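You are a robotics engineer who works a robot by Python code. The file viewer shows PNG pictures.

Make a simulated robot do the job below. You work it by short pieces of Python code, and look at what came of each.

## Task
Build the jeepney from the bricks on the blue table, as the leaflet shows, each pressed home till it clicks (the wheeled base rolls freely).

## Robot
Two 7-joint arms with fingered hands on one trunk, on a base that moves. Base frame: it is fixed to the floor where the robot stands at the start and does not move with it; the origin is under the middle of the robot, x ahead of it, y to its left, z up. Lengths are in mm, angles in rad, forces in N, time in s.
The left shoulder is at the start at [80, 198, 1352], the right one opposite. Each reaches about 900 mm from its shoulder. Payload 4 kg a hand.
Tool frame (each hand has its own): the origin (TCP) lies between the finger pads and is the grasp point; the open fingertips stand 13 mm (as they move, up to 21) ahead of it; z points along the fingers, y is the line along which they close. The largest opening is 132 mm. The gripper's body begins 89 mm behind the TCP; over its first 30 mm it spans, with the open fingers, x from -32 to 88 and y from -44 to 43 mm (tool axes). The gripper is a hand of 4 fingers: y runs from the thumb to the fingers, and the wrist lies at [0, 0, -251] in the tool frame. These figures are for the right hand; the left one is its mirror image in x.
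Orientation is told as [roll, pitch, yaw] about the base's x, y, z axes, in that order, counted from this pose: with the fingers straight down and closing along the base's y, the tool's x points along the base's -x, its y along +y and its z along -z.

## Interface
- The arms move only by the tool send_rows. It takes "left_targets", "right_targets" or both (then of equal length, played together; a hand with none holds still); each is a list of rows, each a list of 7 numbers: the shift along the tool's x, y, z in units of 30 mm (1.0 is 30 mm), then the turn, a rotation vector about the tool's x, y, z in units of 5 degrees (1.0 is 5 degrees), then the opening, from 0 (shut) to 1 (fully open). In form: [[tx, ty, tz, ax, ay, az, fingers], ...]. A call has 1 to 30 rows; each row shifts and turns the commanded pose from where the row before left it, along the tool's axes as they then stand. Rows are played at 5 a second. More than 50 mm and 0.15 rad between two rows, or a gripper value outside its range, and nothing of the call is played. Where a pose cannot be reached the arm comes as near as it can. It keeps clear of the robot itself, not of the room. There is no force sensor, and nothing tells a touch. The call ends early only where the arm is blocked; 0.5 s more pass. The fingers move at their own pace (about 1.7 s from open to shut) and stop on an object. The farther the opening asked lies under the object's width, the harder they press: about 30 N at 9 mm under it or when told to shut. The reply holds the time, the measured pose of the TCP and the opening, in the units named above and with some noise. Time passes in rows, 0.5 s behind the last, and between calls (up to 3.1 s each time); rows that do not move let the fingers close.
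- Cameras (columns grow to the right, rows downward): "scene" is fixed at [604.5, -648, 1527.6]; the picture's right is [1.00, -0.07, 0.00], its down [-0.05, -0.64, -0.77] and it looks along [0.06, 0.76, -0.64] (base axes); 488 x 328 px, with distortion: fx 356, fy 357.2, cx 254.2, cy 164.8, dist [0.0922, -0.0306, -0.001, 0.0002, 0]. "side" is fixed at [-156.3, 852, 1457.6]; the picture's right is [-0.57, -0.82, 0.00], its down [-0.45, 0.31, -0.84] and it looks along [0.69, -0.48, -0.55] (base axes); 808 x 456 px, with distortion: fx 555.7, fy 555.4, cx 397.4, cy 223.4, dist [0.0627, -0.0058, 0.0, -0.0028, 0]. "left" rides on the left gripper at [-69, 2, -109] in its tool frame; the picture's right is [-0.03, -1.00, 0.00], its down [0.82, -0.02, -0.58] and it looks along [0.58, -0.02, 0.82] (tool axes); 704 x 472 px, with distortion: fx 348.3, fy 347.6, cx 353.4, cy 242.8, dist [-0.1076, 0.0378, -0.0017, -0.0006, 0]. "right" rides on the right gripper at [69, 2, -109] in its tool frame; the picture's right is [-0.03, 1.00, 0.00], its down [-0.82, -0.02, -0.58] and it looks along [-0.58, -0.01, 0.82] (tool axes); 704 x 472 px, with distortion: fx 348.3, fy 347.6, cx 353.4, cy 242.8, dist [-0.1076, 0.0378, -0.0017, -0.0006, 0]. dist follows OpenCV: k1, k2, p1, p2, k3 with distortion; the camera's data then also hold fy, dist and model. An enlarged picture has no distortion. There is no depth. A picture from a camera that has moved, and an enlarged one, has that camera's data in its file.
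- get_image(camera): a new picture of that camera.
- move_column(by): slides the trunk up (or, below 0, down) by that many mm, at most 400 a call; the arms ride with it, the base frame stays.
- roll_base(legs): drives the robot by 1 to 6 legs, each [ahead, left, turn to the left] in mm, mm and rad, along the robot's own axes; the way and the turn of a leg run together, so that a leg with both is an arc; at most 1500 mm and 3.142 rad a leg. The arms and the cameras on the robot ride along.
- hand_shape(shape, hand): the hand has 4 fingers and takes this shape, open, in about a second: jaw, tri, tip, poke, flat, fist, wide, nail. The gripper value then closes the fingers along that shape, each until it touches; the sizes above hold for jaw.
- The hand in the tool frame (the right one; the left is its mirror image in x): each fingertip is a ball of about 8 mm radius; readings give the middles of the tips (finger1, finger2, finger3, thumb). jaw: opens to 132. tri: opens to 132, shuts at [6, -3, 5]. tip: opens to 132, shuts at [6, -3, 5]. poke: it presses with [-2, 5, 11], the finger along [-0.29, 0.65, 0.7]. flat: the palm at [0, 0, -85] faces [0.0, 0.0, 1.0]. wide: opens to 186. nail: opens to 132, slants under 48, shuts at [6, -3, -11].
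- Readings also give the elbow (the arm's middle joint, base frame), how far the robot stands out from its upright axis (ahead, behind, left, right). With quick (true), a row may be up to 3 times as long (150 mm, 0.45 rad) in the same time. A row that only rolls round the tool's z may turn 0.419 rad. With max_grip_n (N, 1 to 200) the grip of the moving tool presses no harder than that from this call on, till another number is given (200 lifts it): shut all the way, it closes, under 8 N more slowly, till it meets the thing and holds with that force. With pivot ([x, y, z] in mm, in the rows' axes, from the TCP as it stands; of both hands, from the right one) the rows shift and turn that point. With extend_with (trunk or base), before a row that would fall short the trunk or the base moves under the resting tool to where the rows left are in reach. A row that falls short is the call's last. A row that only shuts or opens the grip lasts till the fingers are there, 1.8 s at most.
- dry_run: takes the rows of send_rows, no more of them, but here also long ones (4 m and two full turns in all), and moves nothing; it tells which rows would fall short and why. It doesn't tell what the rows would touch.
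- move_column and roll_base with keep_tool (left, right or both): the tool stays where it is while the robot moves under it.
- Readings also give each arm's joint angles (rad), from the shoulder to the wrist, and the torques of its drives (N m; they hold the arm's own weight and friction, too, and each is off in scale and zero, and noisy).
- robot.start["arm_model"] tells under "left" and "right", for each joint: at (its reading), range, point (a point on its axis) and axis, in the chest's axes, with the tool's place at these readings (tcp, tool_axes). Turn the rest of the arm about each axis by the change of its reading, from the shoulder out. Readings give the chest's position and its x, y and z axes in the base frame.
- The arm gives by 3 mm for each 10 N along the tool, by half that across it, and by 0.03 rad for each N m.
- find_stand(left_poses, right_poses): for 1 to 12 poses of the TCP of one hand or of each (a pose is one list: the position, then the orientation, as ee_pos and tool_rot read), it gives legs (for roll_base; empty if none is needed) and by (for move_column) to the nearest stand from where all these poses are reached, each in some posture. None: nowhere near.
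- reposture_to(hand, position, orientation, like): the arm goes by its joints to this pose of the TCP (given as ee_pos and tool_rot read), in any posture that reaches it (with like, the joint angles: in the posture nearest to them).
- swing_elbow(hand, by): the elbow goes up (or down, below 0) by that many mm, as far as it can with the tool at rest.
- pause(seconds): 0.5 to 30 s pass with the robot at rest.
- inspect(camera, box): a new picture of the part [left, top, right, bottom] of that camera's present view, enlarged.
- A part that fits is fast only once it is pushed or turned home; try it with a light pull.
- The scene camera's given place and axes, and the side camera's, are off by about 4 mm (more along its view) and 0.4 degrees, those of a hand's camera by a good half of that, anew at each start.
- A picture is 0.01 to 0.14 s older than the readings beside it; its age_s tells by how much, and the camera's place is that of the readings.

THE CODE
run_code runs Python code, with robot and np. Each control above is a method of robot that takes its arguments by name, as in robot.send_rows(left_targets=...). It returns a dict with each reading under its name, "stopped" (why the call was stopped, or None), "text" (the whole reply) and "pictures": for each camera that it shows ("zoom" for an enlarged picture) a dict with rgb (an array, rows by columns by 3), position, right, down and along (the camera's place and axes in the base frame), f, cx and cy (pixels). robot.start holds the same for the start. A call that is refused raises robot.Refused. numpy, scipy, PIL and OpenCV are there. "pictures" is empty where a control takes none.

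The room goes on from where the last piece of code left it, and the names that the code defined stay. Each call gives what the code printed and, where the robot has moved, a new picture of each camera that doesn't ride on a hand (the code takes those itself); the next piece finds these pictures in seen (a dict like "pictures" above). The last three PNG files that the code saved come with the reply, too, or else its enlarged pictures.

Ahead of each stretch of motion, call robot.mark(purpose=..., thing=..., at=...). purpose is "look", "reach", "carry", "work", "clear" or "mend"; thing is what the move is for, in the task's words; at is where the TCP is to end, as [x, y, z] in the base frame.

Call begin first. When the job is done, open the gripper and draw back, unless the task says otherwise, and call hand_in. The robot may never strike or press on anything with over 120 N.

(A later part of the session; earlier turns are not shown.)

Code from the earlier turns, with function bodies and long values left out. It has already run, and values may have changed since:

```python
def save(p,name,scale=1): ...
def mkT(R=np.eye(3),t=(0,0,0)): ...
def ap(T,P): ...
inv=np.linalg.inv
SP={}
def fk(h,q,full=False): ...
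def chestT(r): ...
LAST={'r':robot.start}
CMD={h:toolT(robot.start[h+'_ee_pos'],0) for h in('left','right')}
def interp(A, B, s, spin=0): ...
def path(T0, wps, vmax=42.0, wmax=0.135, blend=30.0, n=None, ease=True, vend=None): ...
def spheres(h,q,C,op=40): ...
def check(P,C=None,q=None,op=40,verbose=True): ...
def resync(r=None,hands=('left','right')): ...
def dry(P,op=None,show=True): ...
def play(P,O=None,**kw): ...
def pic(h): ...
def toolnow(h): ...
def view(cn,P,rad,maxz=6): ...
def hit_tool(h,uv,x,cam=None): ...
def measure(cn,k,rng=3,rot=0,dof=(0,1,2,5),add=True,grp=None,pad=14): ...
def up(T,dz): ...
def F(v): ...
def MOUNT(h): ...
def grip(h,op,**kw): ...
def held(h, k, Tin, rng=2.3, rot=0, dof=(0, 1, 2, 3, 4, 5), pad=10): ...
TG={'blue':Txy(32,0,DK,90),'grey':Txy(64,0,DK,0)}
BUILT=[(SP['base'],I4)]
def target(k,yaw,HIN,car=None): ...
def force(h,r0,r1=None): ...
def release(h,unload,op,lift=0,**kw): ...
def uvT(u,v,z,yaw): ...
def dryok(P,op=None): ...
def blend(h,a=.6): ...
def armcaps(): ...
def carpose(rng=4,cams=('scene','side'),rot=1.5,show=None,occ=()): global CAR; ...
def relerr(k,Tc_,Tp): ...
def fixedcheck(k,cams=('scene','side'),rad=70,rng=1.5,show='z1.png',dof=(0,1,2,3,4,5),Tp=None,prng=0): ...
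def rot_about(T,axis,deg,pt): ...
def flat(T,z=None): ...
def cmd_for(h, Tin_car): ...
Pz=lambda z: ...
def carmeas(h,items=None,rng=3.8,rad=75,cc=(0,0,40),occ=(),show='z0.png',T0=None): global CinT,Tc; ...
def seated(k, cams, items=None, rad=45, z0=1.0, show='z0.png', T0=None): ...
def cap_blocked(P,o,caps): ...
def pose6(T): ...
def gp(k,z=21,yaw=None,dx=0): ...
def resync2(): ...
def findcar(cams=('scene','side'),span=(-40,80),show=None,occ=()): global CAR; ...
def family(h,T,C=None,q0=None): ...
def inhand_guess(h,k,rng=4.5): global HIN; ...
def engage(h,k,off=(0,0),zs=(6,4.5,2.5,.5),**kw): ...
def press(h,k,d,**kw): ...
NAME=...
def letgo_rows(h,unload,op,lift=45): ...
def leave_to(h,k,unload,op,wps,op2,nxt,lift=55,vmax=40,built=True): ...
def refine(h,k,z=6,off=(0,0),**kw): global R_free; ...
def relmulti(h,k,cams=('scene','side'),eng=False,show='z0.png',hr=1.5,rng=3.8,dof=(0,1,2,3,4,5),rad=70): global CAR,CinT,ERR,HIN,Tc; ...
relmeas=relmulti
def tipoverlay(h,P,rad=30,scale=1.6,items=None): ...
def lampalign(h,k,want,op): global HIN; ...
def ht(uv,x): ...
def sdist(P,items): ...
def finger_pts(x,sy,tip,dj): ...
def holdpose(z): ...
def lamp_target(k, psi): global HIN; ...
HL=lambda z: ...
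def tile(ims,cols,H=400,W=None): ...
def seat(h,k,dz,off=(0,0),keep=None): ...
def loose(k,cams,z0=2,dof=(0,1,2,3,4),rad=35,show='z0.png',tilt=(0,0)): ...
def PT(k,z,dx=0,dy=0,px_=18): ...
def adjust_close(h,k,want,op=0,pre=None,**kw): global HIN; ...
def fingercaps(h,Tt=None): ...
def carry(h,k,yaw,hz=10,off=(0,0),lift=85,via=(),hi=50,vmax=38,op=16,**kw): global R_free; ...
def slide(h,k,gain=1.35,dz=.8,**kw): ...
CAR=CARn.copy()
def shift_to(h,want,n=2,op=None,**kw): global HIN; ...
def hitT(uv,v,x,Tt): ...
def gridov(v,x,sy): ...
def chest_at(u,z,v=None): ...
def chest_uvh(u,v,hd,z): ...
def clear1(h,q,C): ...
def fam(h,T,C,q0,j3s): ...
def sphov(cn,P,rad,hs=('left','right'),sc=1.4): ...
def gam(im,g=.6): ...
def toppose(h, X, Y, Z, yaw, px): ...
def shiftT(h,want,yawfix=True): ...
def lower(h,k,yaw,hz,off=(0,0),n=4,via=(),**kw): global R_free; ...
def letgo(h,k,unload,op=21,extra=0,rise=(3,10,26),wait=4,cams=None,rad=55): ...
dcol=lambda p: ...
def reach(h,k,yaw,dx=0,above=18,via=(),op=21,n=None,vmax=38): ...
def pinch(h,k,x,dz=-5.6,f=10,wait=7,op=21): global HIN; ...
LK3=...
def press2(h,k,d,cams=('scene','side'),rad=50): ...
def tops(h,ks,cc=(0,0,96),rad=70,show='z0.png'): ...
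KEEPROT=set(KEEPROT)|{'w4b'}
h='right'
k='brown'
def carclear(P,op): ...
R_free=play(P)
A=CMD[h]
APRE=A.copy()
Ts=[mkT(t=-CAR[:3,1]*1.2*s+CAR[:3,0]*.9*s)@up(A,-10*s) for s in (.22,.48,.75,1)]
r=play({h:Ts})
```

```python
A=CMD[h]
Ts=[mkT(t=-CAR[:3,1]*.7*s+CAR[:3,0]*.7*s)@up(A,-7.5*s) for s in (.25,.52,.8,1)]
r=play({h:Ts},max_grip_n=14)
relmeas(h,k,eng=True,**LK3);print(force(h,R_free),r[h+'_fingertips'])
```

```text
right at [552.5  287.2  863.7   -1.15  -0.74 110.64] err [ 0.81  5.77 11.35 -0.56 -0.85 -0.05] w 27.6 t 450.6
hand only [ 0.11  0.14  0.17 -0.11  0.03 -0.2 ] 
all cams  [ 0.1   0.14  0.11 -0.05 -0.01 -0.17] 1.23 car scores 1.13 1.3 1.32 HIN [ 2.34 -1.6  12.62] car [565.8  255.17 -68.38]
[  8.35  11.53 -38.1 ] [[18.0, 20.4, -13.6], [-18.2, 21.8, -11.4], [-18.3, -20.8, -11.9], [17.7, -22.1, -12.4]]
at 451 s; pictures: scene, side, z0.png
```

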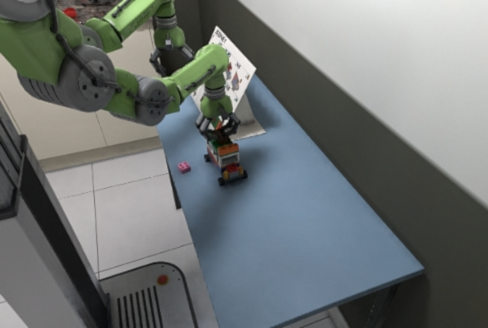

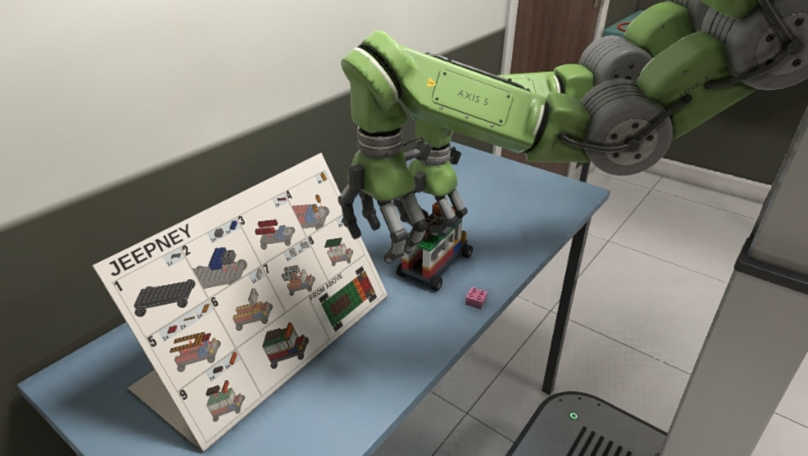

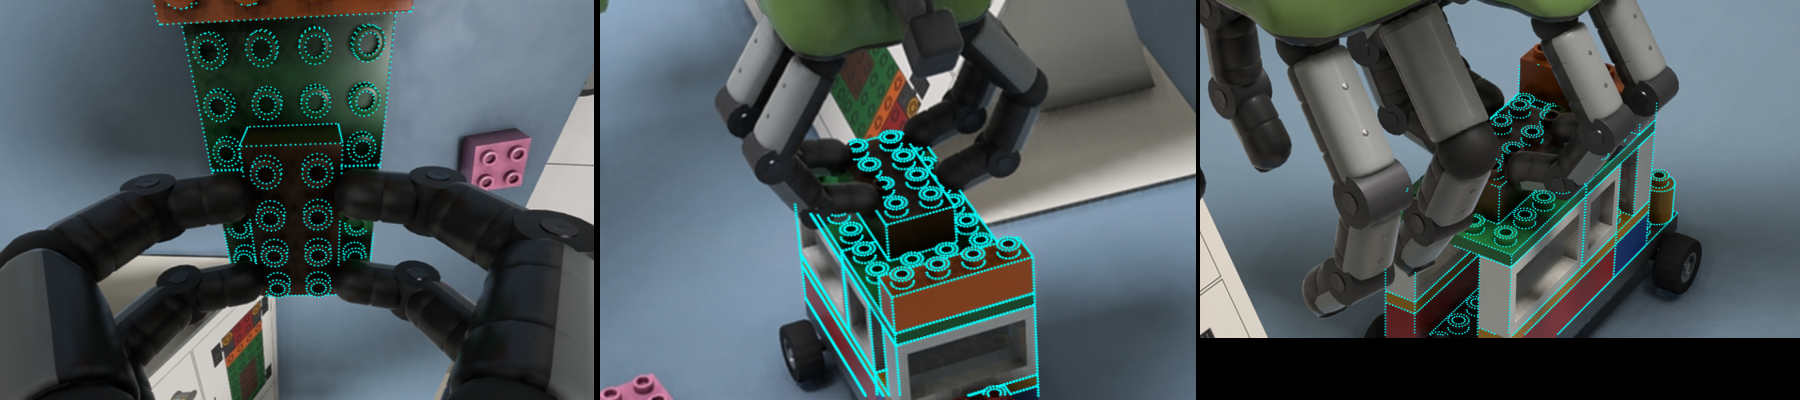

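```python
A0=CMD[h];play({h:[up(A0,-1.5)]});print('F',force(h,R_free))
B=CMD[h];A=mkT(t=-CAR[:3,1]*.3-CAR[:3,0]*.5)@up(APRE,-3.5)
Ts=[interp(B,A,s) for s in(.3,.58,.8,.93,1)]+[A]*4+[up(A,z) for z in (3,10,26)];ops=[0]*5+[40]*4+[42,45,48]
robot.mark(purpose='clear',thing=NAME[k],at=F(Ts[-1][:3,3]))
r=play({h:Ts},{h:ops});print(r[h+'_fingertips'])
if not any(b[1] is TG[k] for b in BUILT): BUILT.append((SP[k],TG[k]))
findcar(span=(-12,12));T=loose(k,('scene','side',h),z0=.3,rad=60)
```

```text
right at [553.5  287.1  864.    -1.15  -0.74 110.64] err [ 1.81  5.67 13.15 -0.56 -0.85 -0.05] w 28.2 t 451.1
F [ 10.27  14.22 -43.31]
right at [554.2  284.1  891.2   -0.52  -0.17 110.52] err [ 1.8   0.13 -1.15  0.07 -0.28 -0.17] w 47.9 t 454.8
[[18.0, 32.3, -11.5], [-17.9, 31.7, -11.2], [-17.9, -31.3, -10.3], [18.0, -32.1, -10.6]]
[[  1.21   2.     0.  ]
 [  0.78  -1.     0.  ]
 [  0.75 -14.     0.  ]]
car [566.62 253.34 -68.33] moved [0.   0.08 0.05] 1.29
scene 1.38; side 1.41; right 1.3; brown [ 0.08  0.2   0.04  0.22 -0.07  0.  ] 1.21
at 455 s; pictures: scene, side, z0.png
```

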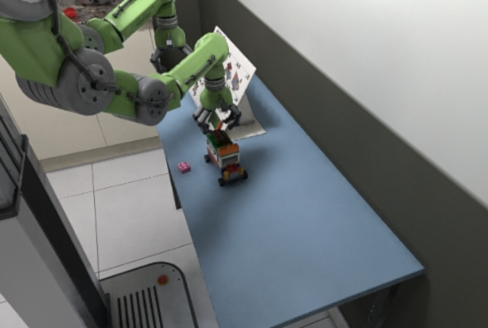

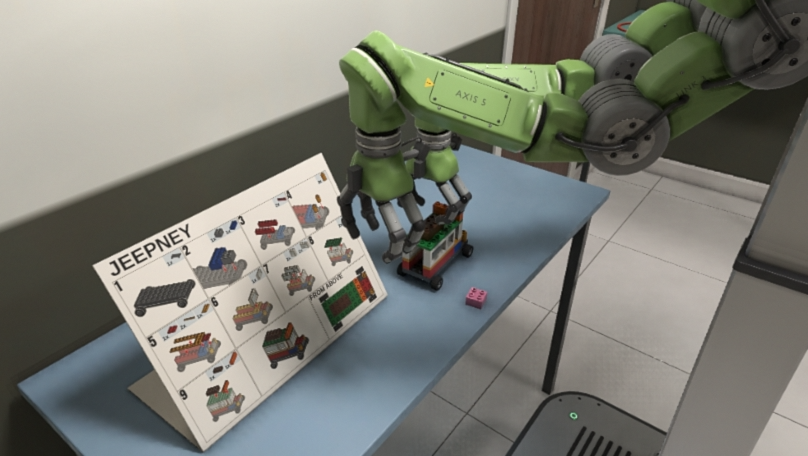

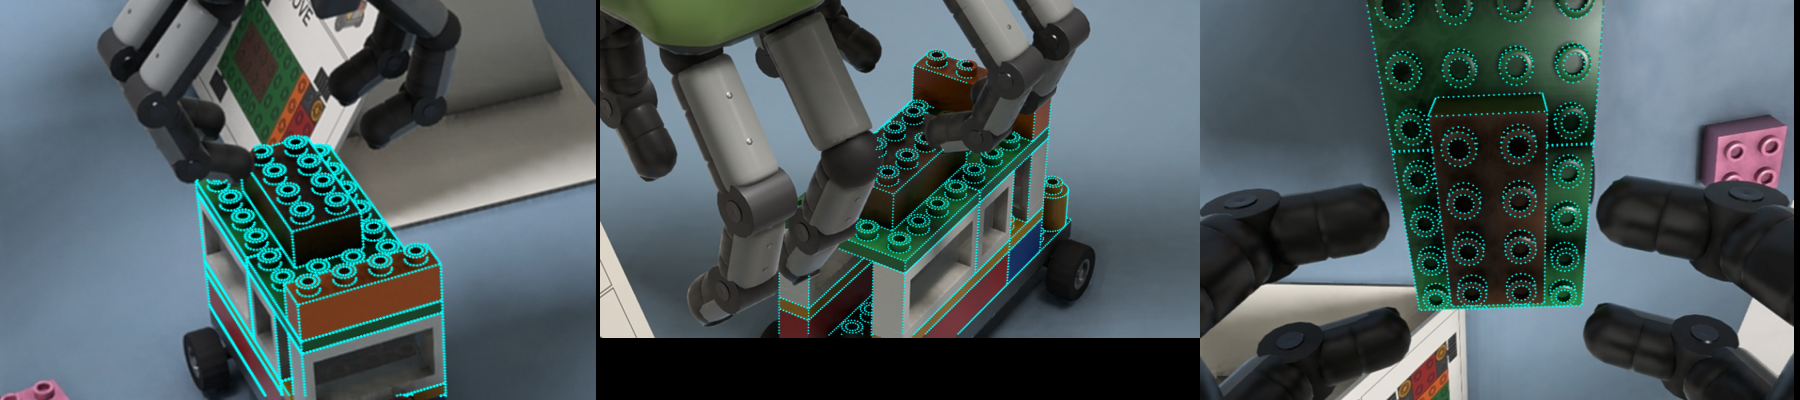

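```python
A=CMD[h];E=uvT(70,250,985,100)
P={h:path(A,[up(A,70),E],vmax=38)}
print([np.round(ap(inv(CAR),p[:3,3])).tolist() for p in P[h]]);print(carclear(P[h],60))
q=check(P,op=100);_,pp,_=fk('right',q['right'],True);print('dcol',round(dcol(pp[2])),round(dcol(pp[3])));dry(P)
campos=np.array([604.5,-648,1527.6]);tg=[ap(CAR,[x,y,z]) for x in(-80,0,80) for y in(-32,32) for z in(30,125)]
S=np.array(spheres('right',q['right'],chestT(LAST['r'])));m=[]
for t in tg:
    d=(t-campos);L=np.linalg.norm(d);d/=L;w=S[:,:3]-campos;s=np.clip(w@d,0,L);m.append((np.linalg.norm(w-s[:,None]*d,axis=1)-S[:,3]).min())
print(np.round(m))
```

```text
[[-34.0, -2.0, 161.0], [-32.0, -2.0, 196.0], [-9.0, -13.0, 215.0], [23.0, -26.0, 218.0], [55.0, -40.0, 221.0], [87.0, -54.0, 223.0], [119.0, -67.0, 226.0], [151.0, -81.0, 228.0], [183.0, -95.0, 231.0], [215.0, -108.0, 234.0], [235.0, -117.0, 235.0], [245.0, -121.0, 236.0]]
52.859235498008566
{'leaf': 91.03, 'wall': 295.51, 'arms': 115.04, 'ik': 0.01, 'j7': 0.64} {'right': array([-0.23, -0.83,  1.08,  1.68,  2.14,  2.52, -0.64])}
dcol 154 169
DRY: every row is in reach
[-15. -42.  -8. -10.   6. -21.   6.   9.   6. -10.  34.  28.]
at 455 s; pictures: scene, side
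```

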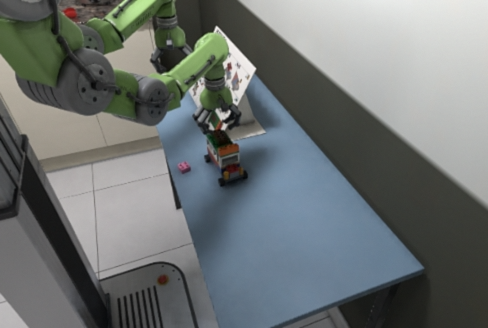

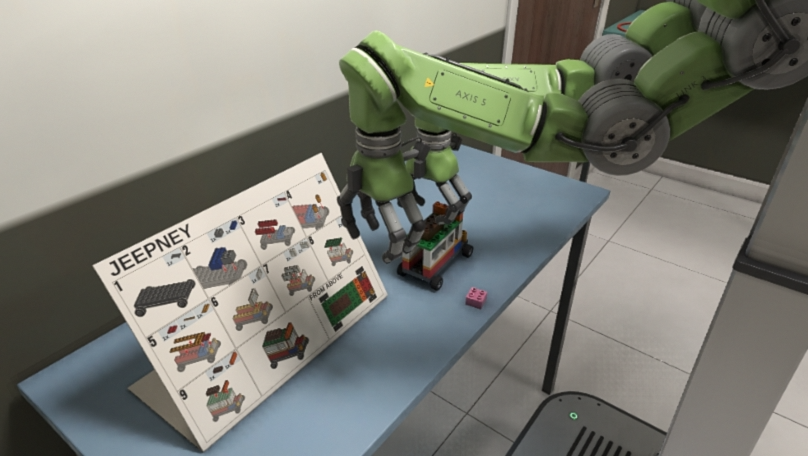

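```python
for (u,v,z,yw) in [(255,310,950,125),(240,290,960,120),(260,330,960,130),(220,300,985,115)]:
    E=uvT(u,v,z,yw);P={h:path(A,[up(A,70),E],vmax=38)}
    q=check(P,op=100);_,pp,_=fk('right',q['right'],True)
    S=np.array(spheres('right',q['right'],chestT(LAST['r'])));m=[]
    for t in tg:
        d=(t-campos);L=np.linalg.norm(d);d/=L;w=S[:,:3]-campos;s=np.clip(w@d,0,L);m.append((np.linalg.norm(w-s[:,None]*d,axis=1)-S[:,3]).min())
    print((u,v,z,yw),'dcol',round(dcol(pp[2])),round(dcol(pp[3])),np.round(m),round(carclear(P[h],80)),np.round(ap(inv(CAR),E[:3,3])))
```

```text
{'leaf': 91.11, 'wall': 208.49, 'arms': 115.14, 'ik': 0.01, 'j7': 0.86} {'right': array([-0.27, -0.02,  0.8 ,  1.03,  2.32,  2.27, -0.86])}
(255, 310, 950, 125) dcol 192 297 [ 52.   5.  56.  15.  83.  36.  65.  47. 113.  71.  67.  33.] 55 [198.  67. 201.]
{'leaf': 91.29, 'wall': 223.6, 'arms': 115.4, 'ik': 0.01, 'j7': 0.85} {'right': array([-0.23, -0.11,  0.87,  1.09,  2.28,  2.34, -0.85])}
(240, 290, 960, 120) dcol 183 285 [ 46.   2.  55.  15.  77.  33.  55.  44. 102.  68.  57.  24.] 56 [217.  51. 211.]
{'leaf': 90.9, 'wall': 203.87, 'arms': 114.86, 'ik': 0.01, 'j7': 0.92} {'right': array([-0.31,  0.02,  0.81,  0.99,  2.31,  2.29, -0.92])}
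(260, 330, 960, 130) dcol 195 303 [ 65.  18.  67.  26.  94.  49.  72.  53. 125.  84.  82.  39.] 54 [178.  74. 211.]
{'leaf': 91.14, 'wall': 244.21, 'arms': 115.18, 'ik': 0.01, 'j7': 0.82} {'right': array([-0.27, -0.2 ,  0.98,  1.13,  2.19,  2.46, -0.82])}
(220, 300, 985, 115) dcol 176 272 [60. 19. 50. 34. 92. 50. 47. 25. 96. 65. 55. 14.] 55 [205.  32. 236.]
at 455 s; pictures: none, as the robot has not moved
```

```python
E=uvT(255,310,950,125);P={h:path(A,[up(A,70),E],vmax=38)};n=len(P[h])
if dry(P):
    robot.mark(purpose='clear',thing='finished jeepney',at=F(E[:3,3]))
    r=play(P,{h:list(np.linspace(54,132,n))})
    carpose(rng=3)
    ims=[view(c,ap(CAR,[0,0,60]),95)[0] for c in('scene','side','right')]
    print(ims[0].keys())
    save(tile([v['rgb'] for v in ims[:2]],2,620,900),'z0.png');save(ims[2]['rgb'],'z1.png')
```

```text
DRY: every row is in reach
right at [701.4   94.6  948.9   -0.11   0.   125.13] err [-0.9   0.24 -1.1  -0.11  0.    0.13] w 121.0 t 457.3
car [566.61 253.29 -68.36] moved [ 0.04 -0.03 -0.03] 1.41
dict_keys(['position', 'right', 'down', 'along', 'f', 'cx', 'cy', 'age_s', 'rgb', '_c'])
at 457 s; pictures: scene, side, z0.png, z1.png
```

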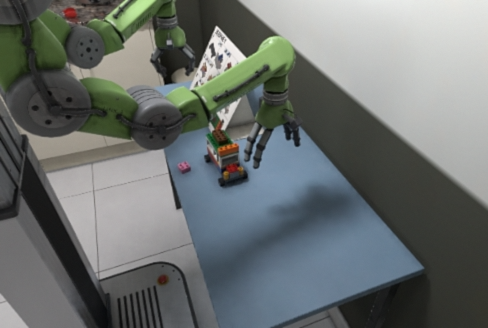

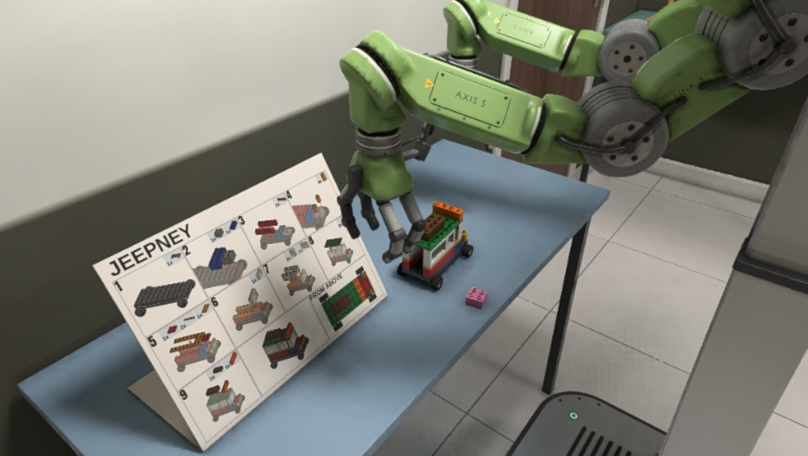

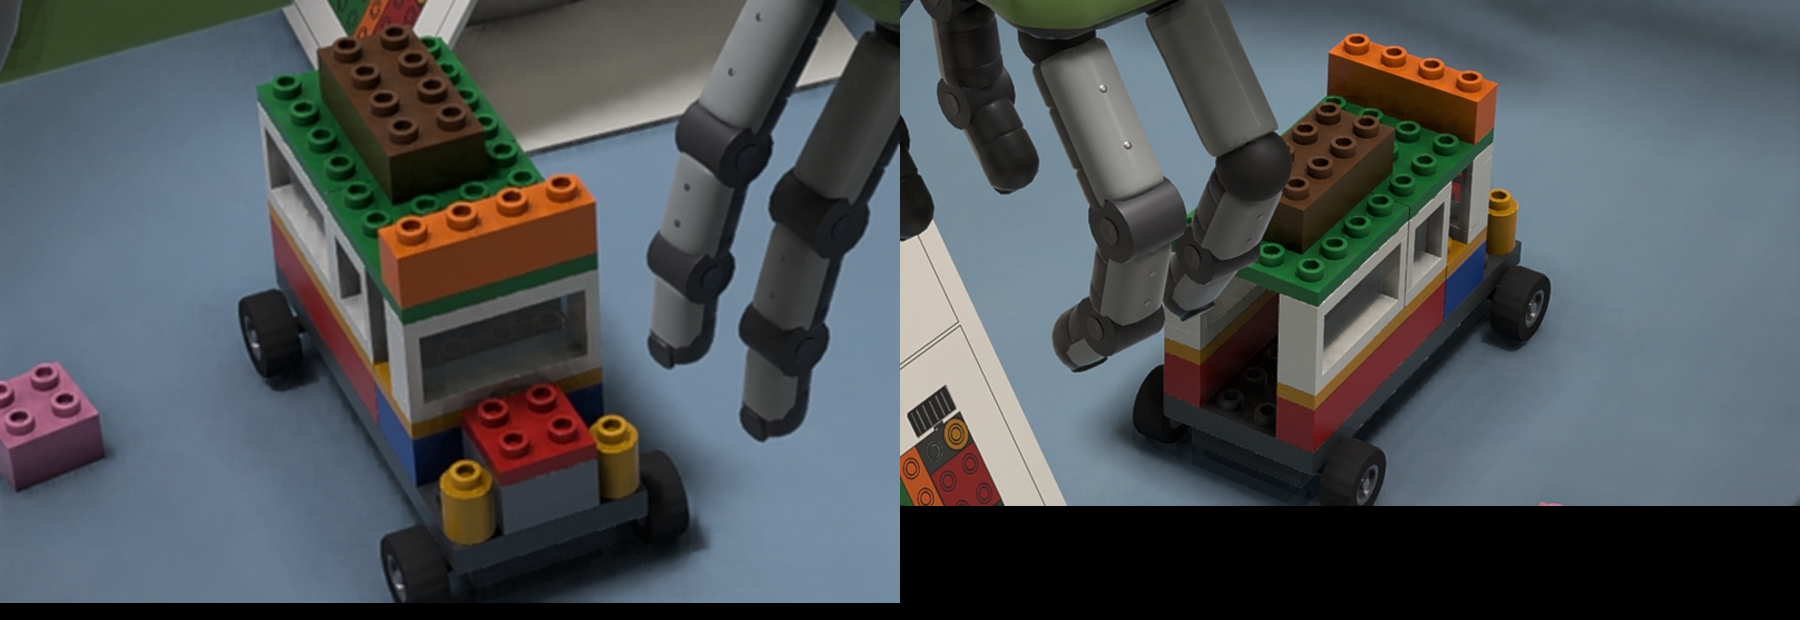

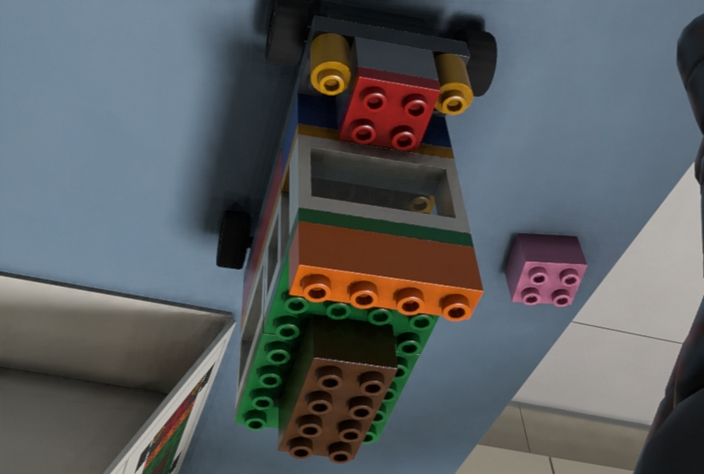

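```python
for kk in TG:
    try: loose(kk,('scene','side','right'),z0=.3,rad=75,show=None)
    except Exception as e: print(kk,'not measurable',repr(e)[:80])
a=robot.inspect(camera='side',box=[258,315,318,375])['pictures']['zoom']['rgb']
b=robot.inspect(camera='side',box=[395,200,485,290])['pictures']['zoom']['rgb']
save(tile([a,b],2,700,900),'z0.png')
a=robot.inspect(camera='side',box=[90,150,390,450])['pictures']['zoom']['rgb'];save(a,'z1.png')
```

```text
scene 1.43; side 1.43; right 1.39; blue [-0.15 -0.05  0.07  0.06  0.32 -0.  ] 1.37
scene 1.44; side 1.45; right 1.37; grey [ 0.11 -0.12  0.42 -0.33  0.1   0.  ] 1.33
scene 1.42; side 1.41; right 1.42; redA [-0.11 -0.31  0.15 -0.32 -0.13 -0.  ] 1.14
scene 1.42; side 1.36; right 1.43; redB [ 0.08 -0.36  0.09 -0.52 -0.11  0.02] 1.36
scene 1.42; side 1.47; right 1.38; lampA [-0.22  0.14  0.01  0.19  0.99  0.  ] 1.6
scene 1.42; side 1.44; right 1.36; lampB [-0.05  0.05 -0.11  0.26  0.46 -0.  ] 1.56
scene 1.45; side 1.47; right 1.37; r22 [ 0.24 -0.06 -0.03  0.01 -0.1  -0.  ] 1.36
scene 1.43; side 1.44; right 1.41; y24 [-0.34 -0.02 -0.1   0.15  0.61 -0.  ] 1.4
scene 1.41; side 1.37; right 1.42; y6a [-0.21 -0.21  0.28  0.63 -0.15  0.  ] 1.59
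scene 1.42; side 1.41; right 1.42; y6b [ 0.1  -0.19  0.21 -0.41 -0.22  0.  ] 1.24
scene 1.41; side 1.48; right 1.39; w4a [ 0.1  -0.02  0.18 -0.06 -0.51  0.  ] 1.51
scene 1.43; side 1.46; right 1.43; w2a [-2.24 -0.84  3.04 -2.    4.24 -0.07] 1.35
scene 1.42; side 1.43; right 1.41; w2b [ 1.18  0.17 -0.29 -0.37 -0.09 -0.  ] 1.74
scene 1.44; side 1.43; right 1.47; w4c [-1.25 -1.25  1.36 -2.24 -0.25  0.02] 1.47
scene 1.44; side 1.38; right 1.45; w4b [ 1.37  0.51 -1.03 -0.8   0.2  -0.  ] 1.89
scene 1.47; side 1.44; right 1.47; greenA [-0.06  0.15 -0.02  0.08 -0.    0.  ] 1.42
scene 1.42; side 1.52; right 1.44; greenB [-0.03 -0.08  0.06  0.01 -0.16 -0.  ] 1.48
scene 1.46; side 1.48; right 1.45; brown [-0.03  0.13  0.01  0.1   0.    0.  ] 1.47
scene 1.39; side 1.47; right 1.37; orange [-0.03  0.    0.05  0.02  0.2   0.  ] 1.73
at 457 s; pictures: z0.png, z1.png
```

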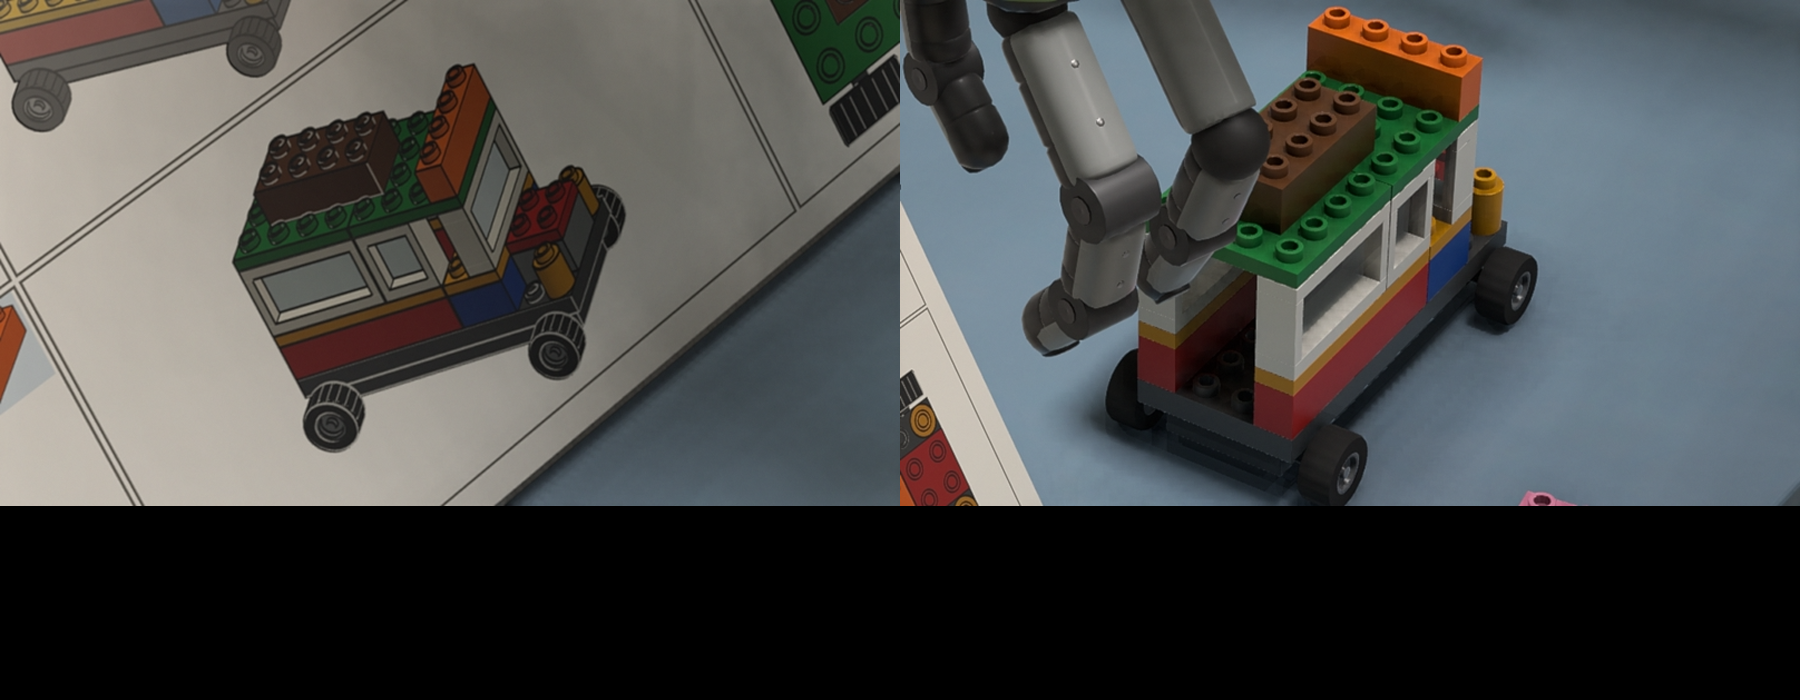

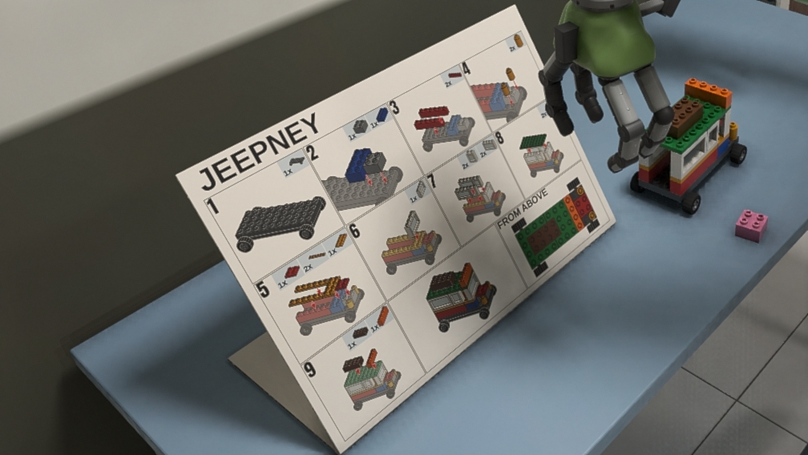

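Request:
hand_in()

```text
Handed in.
```

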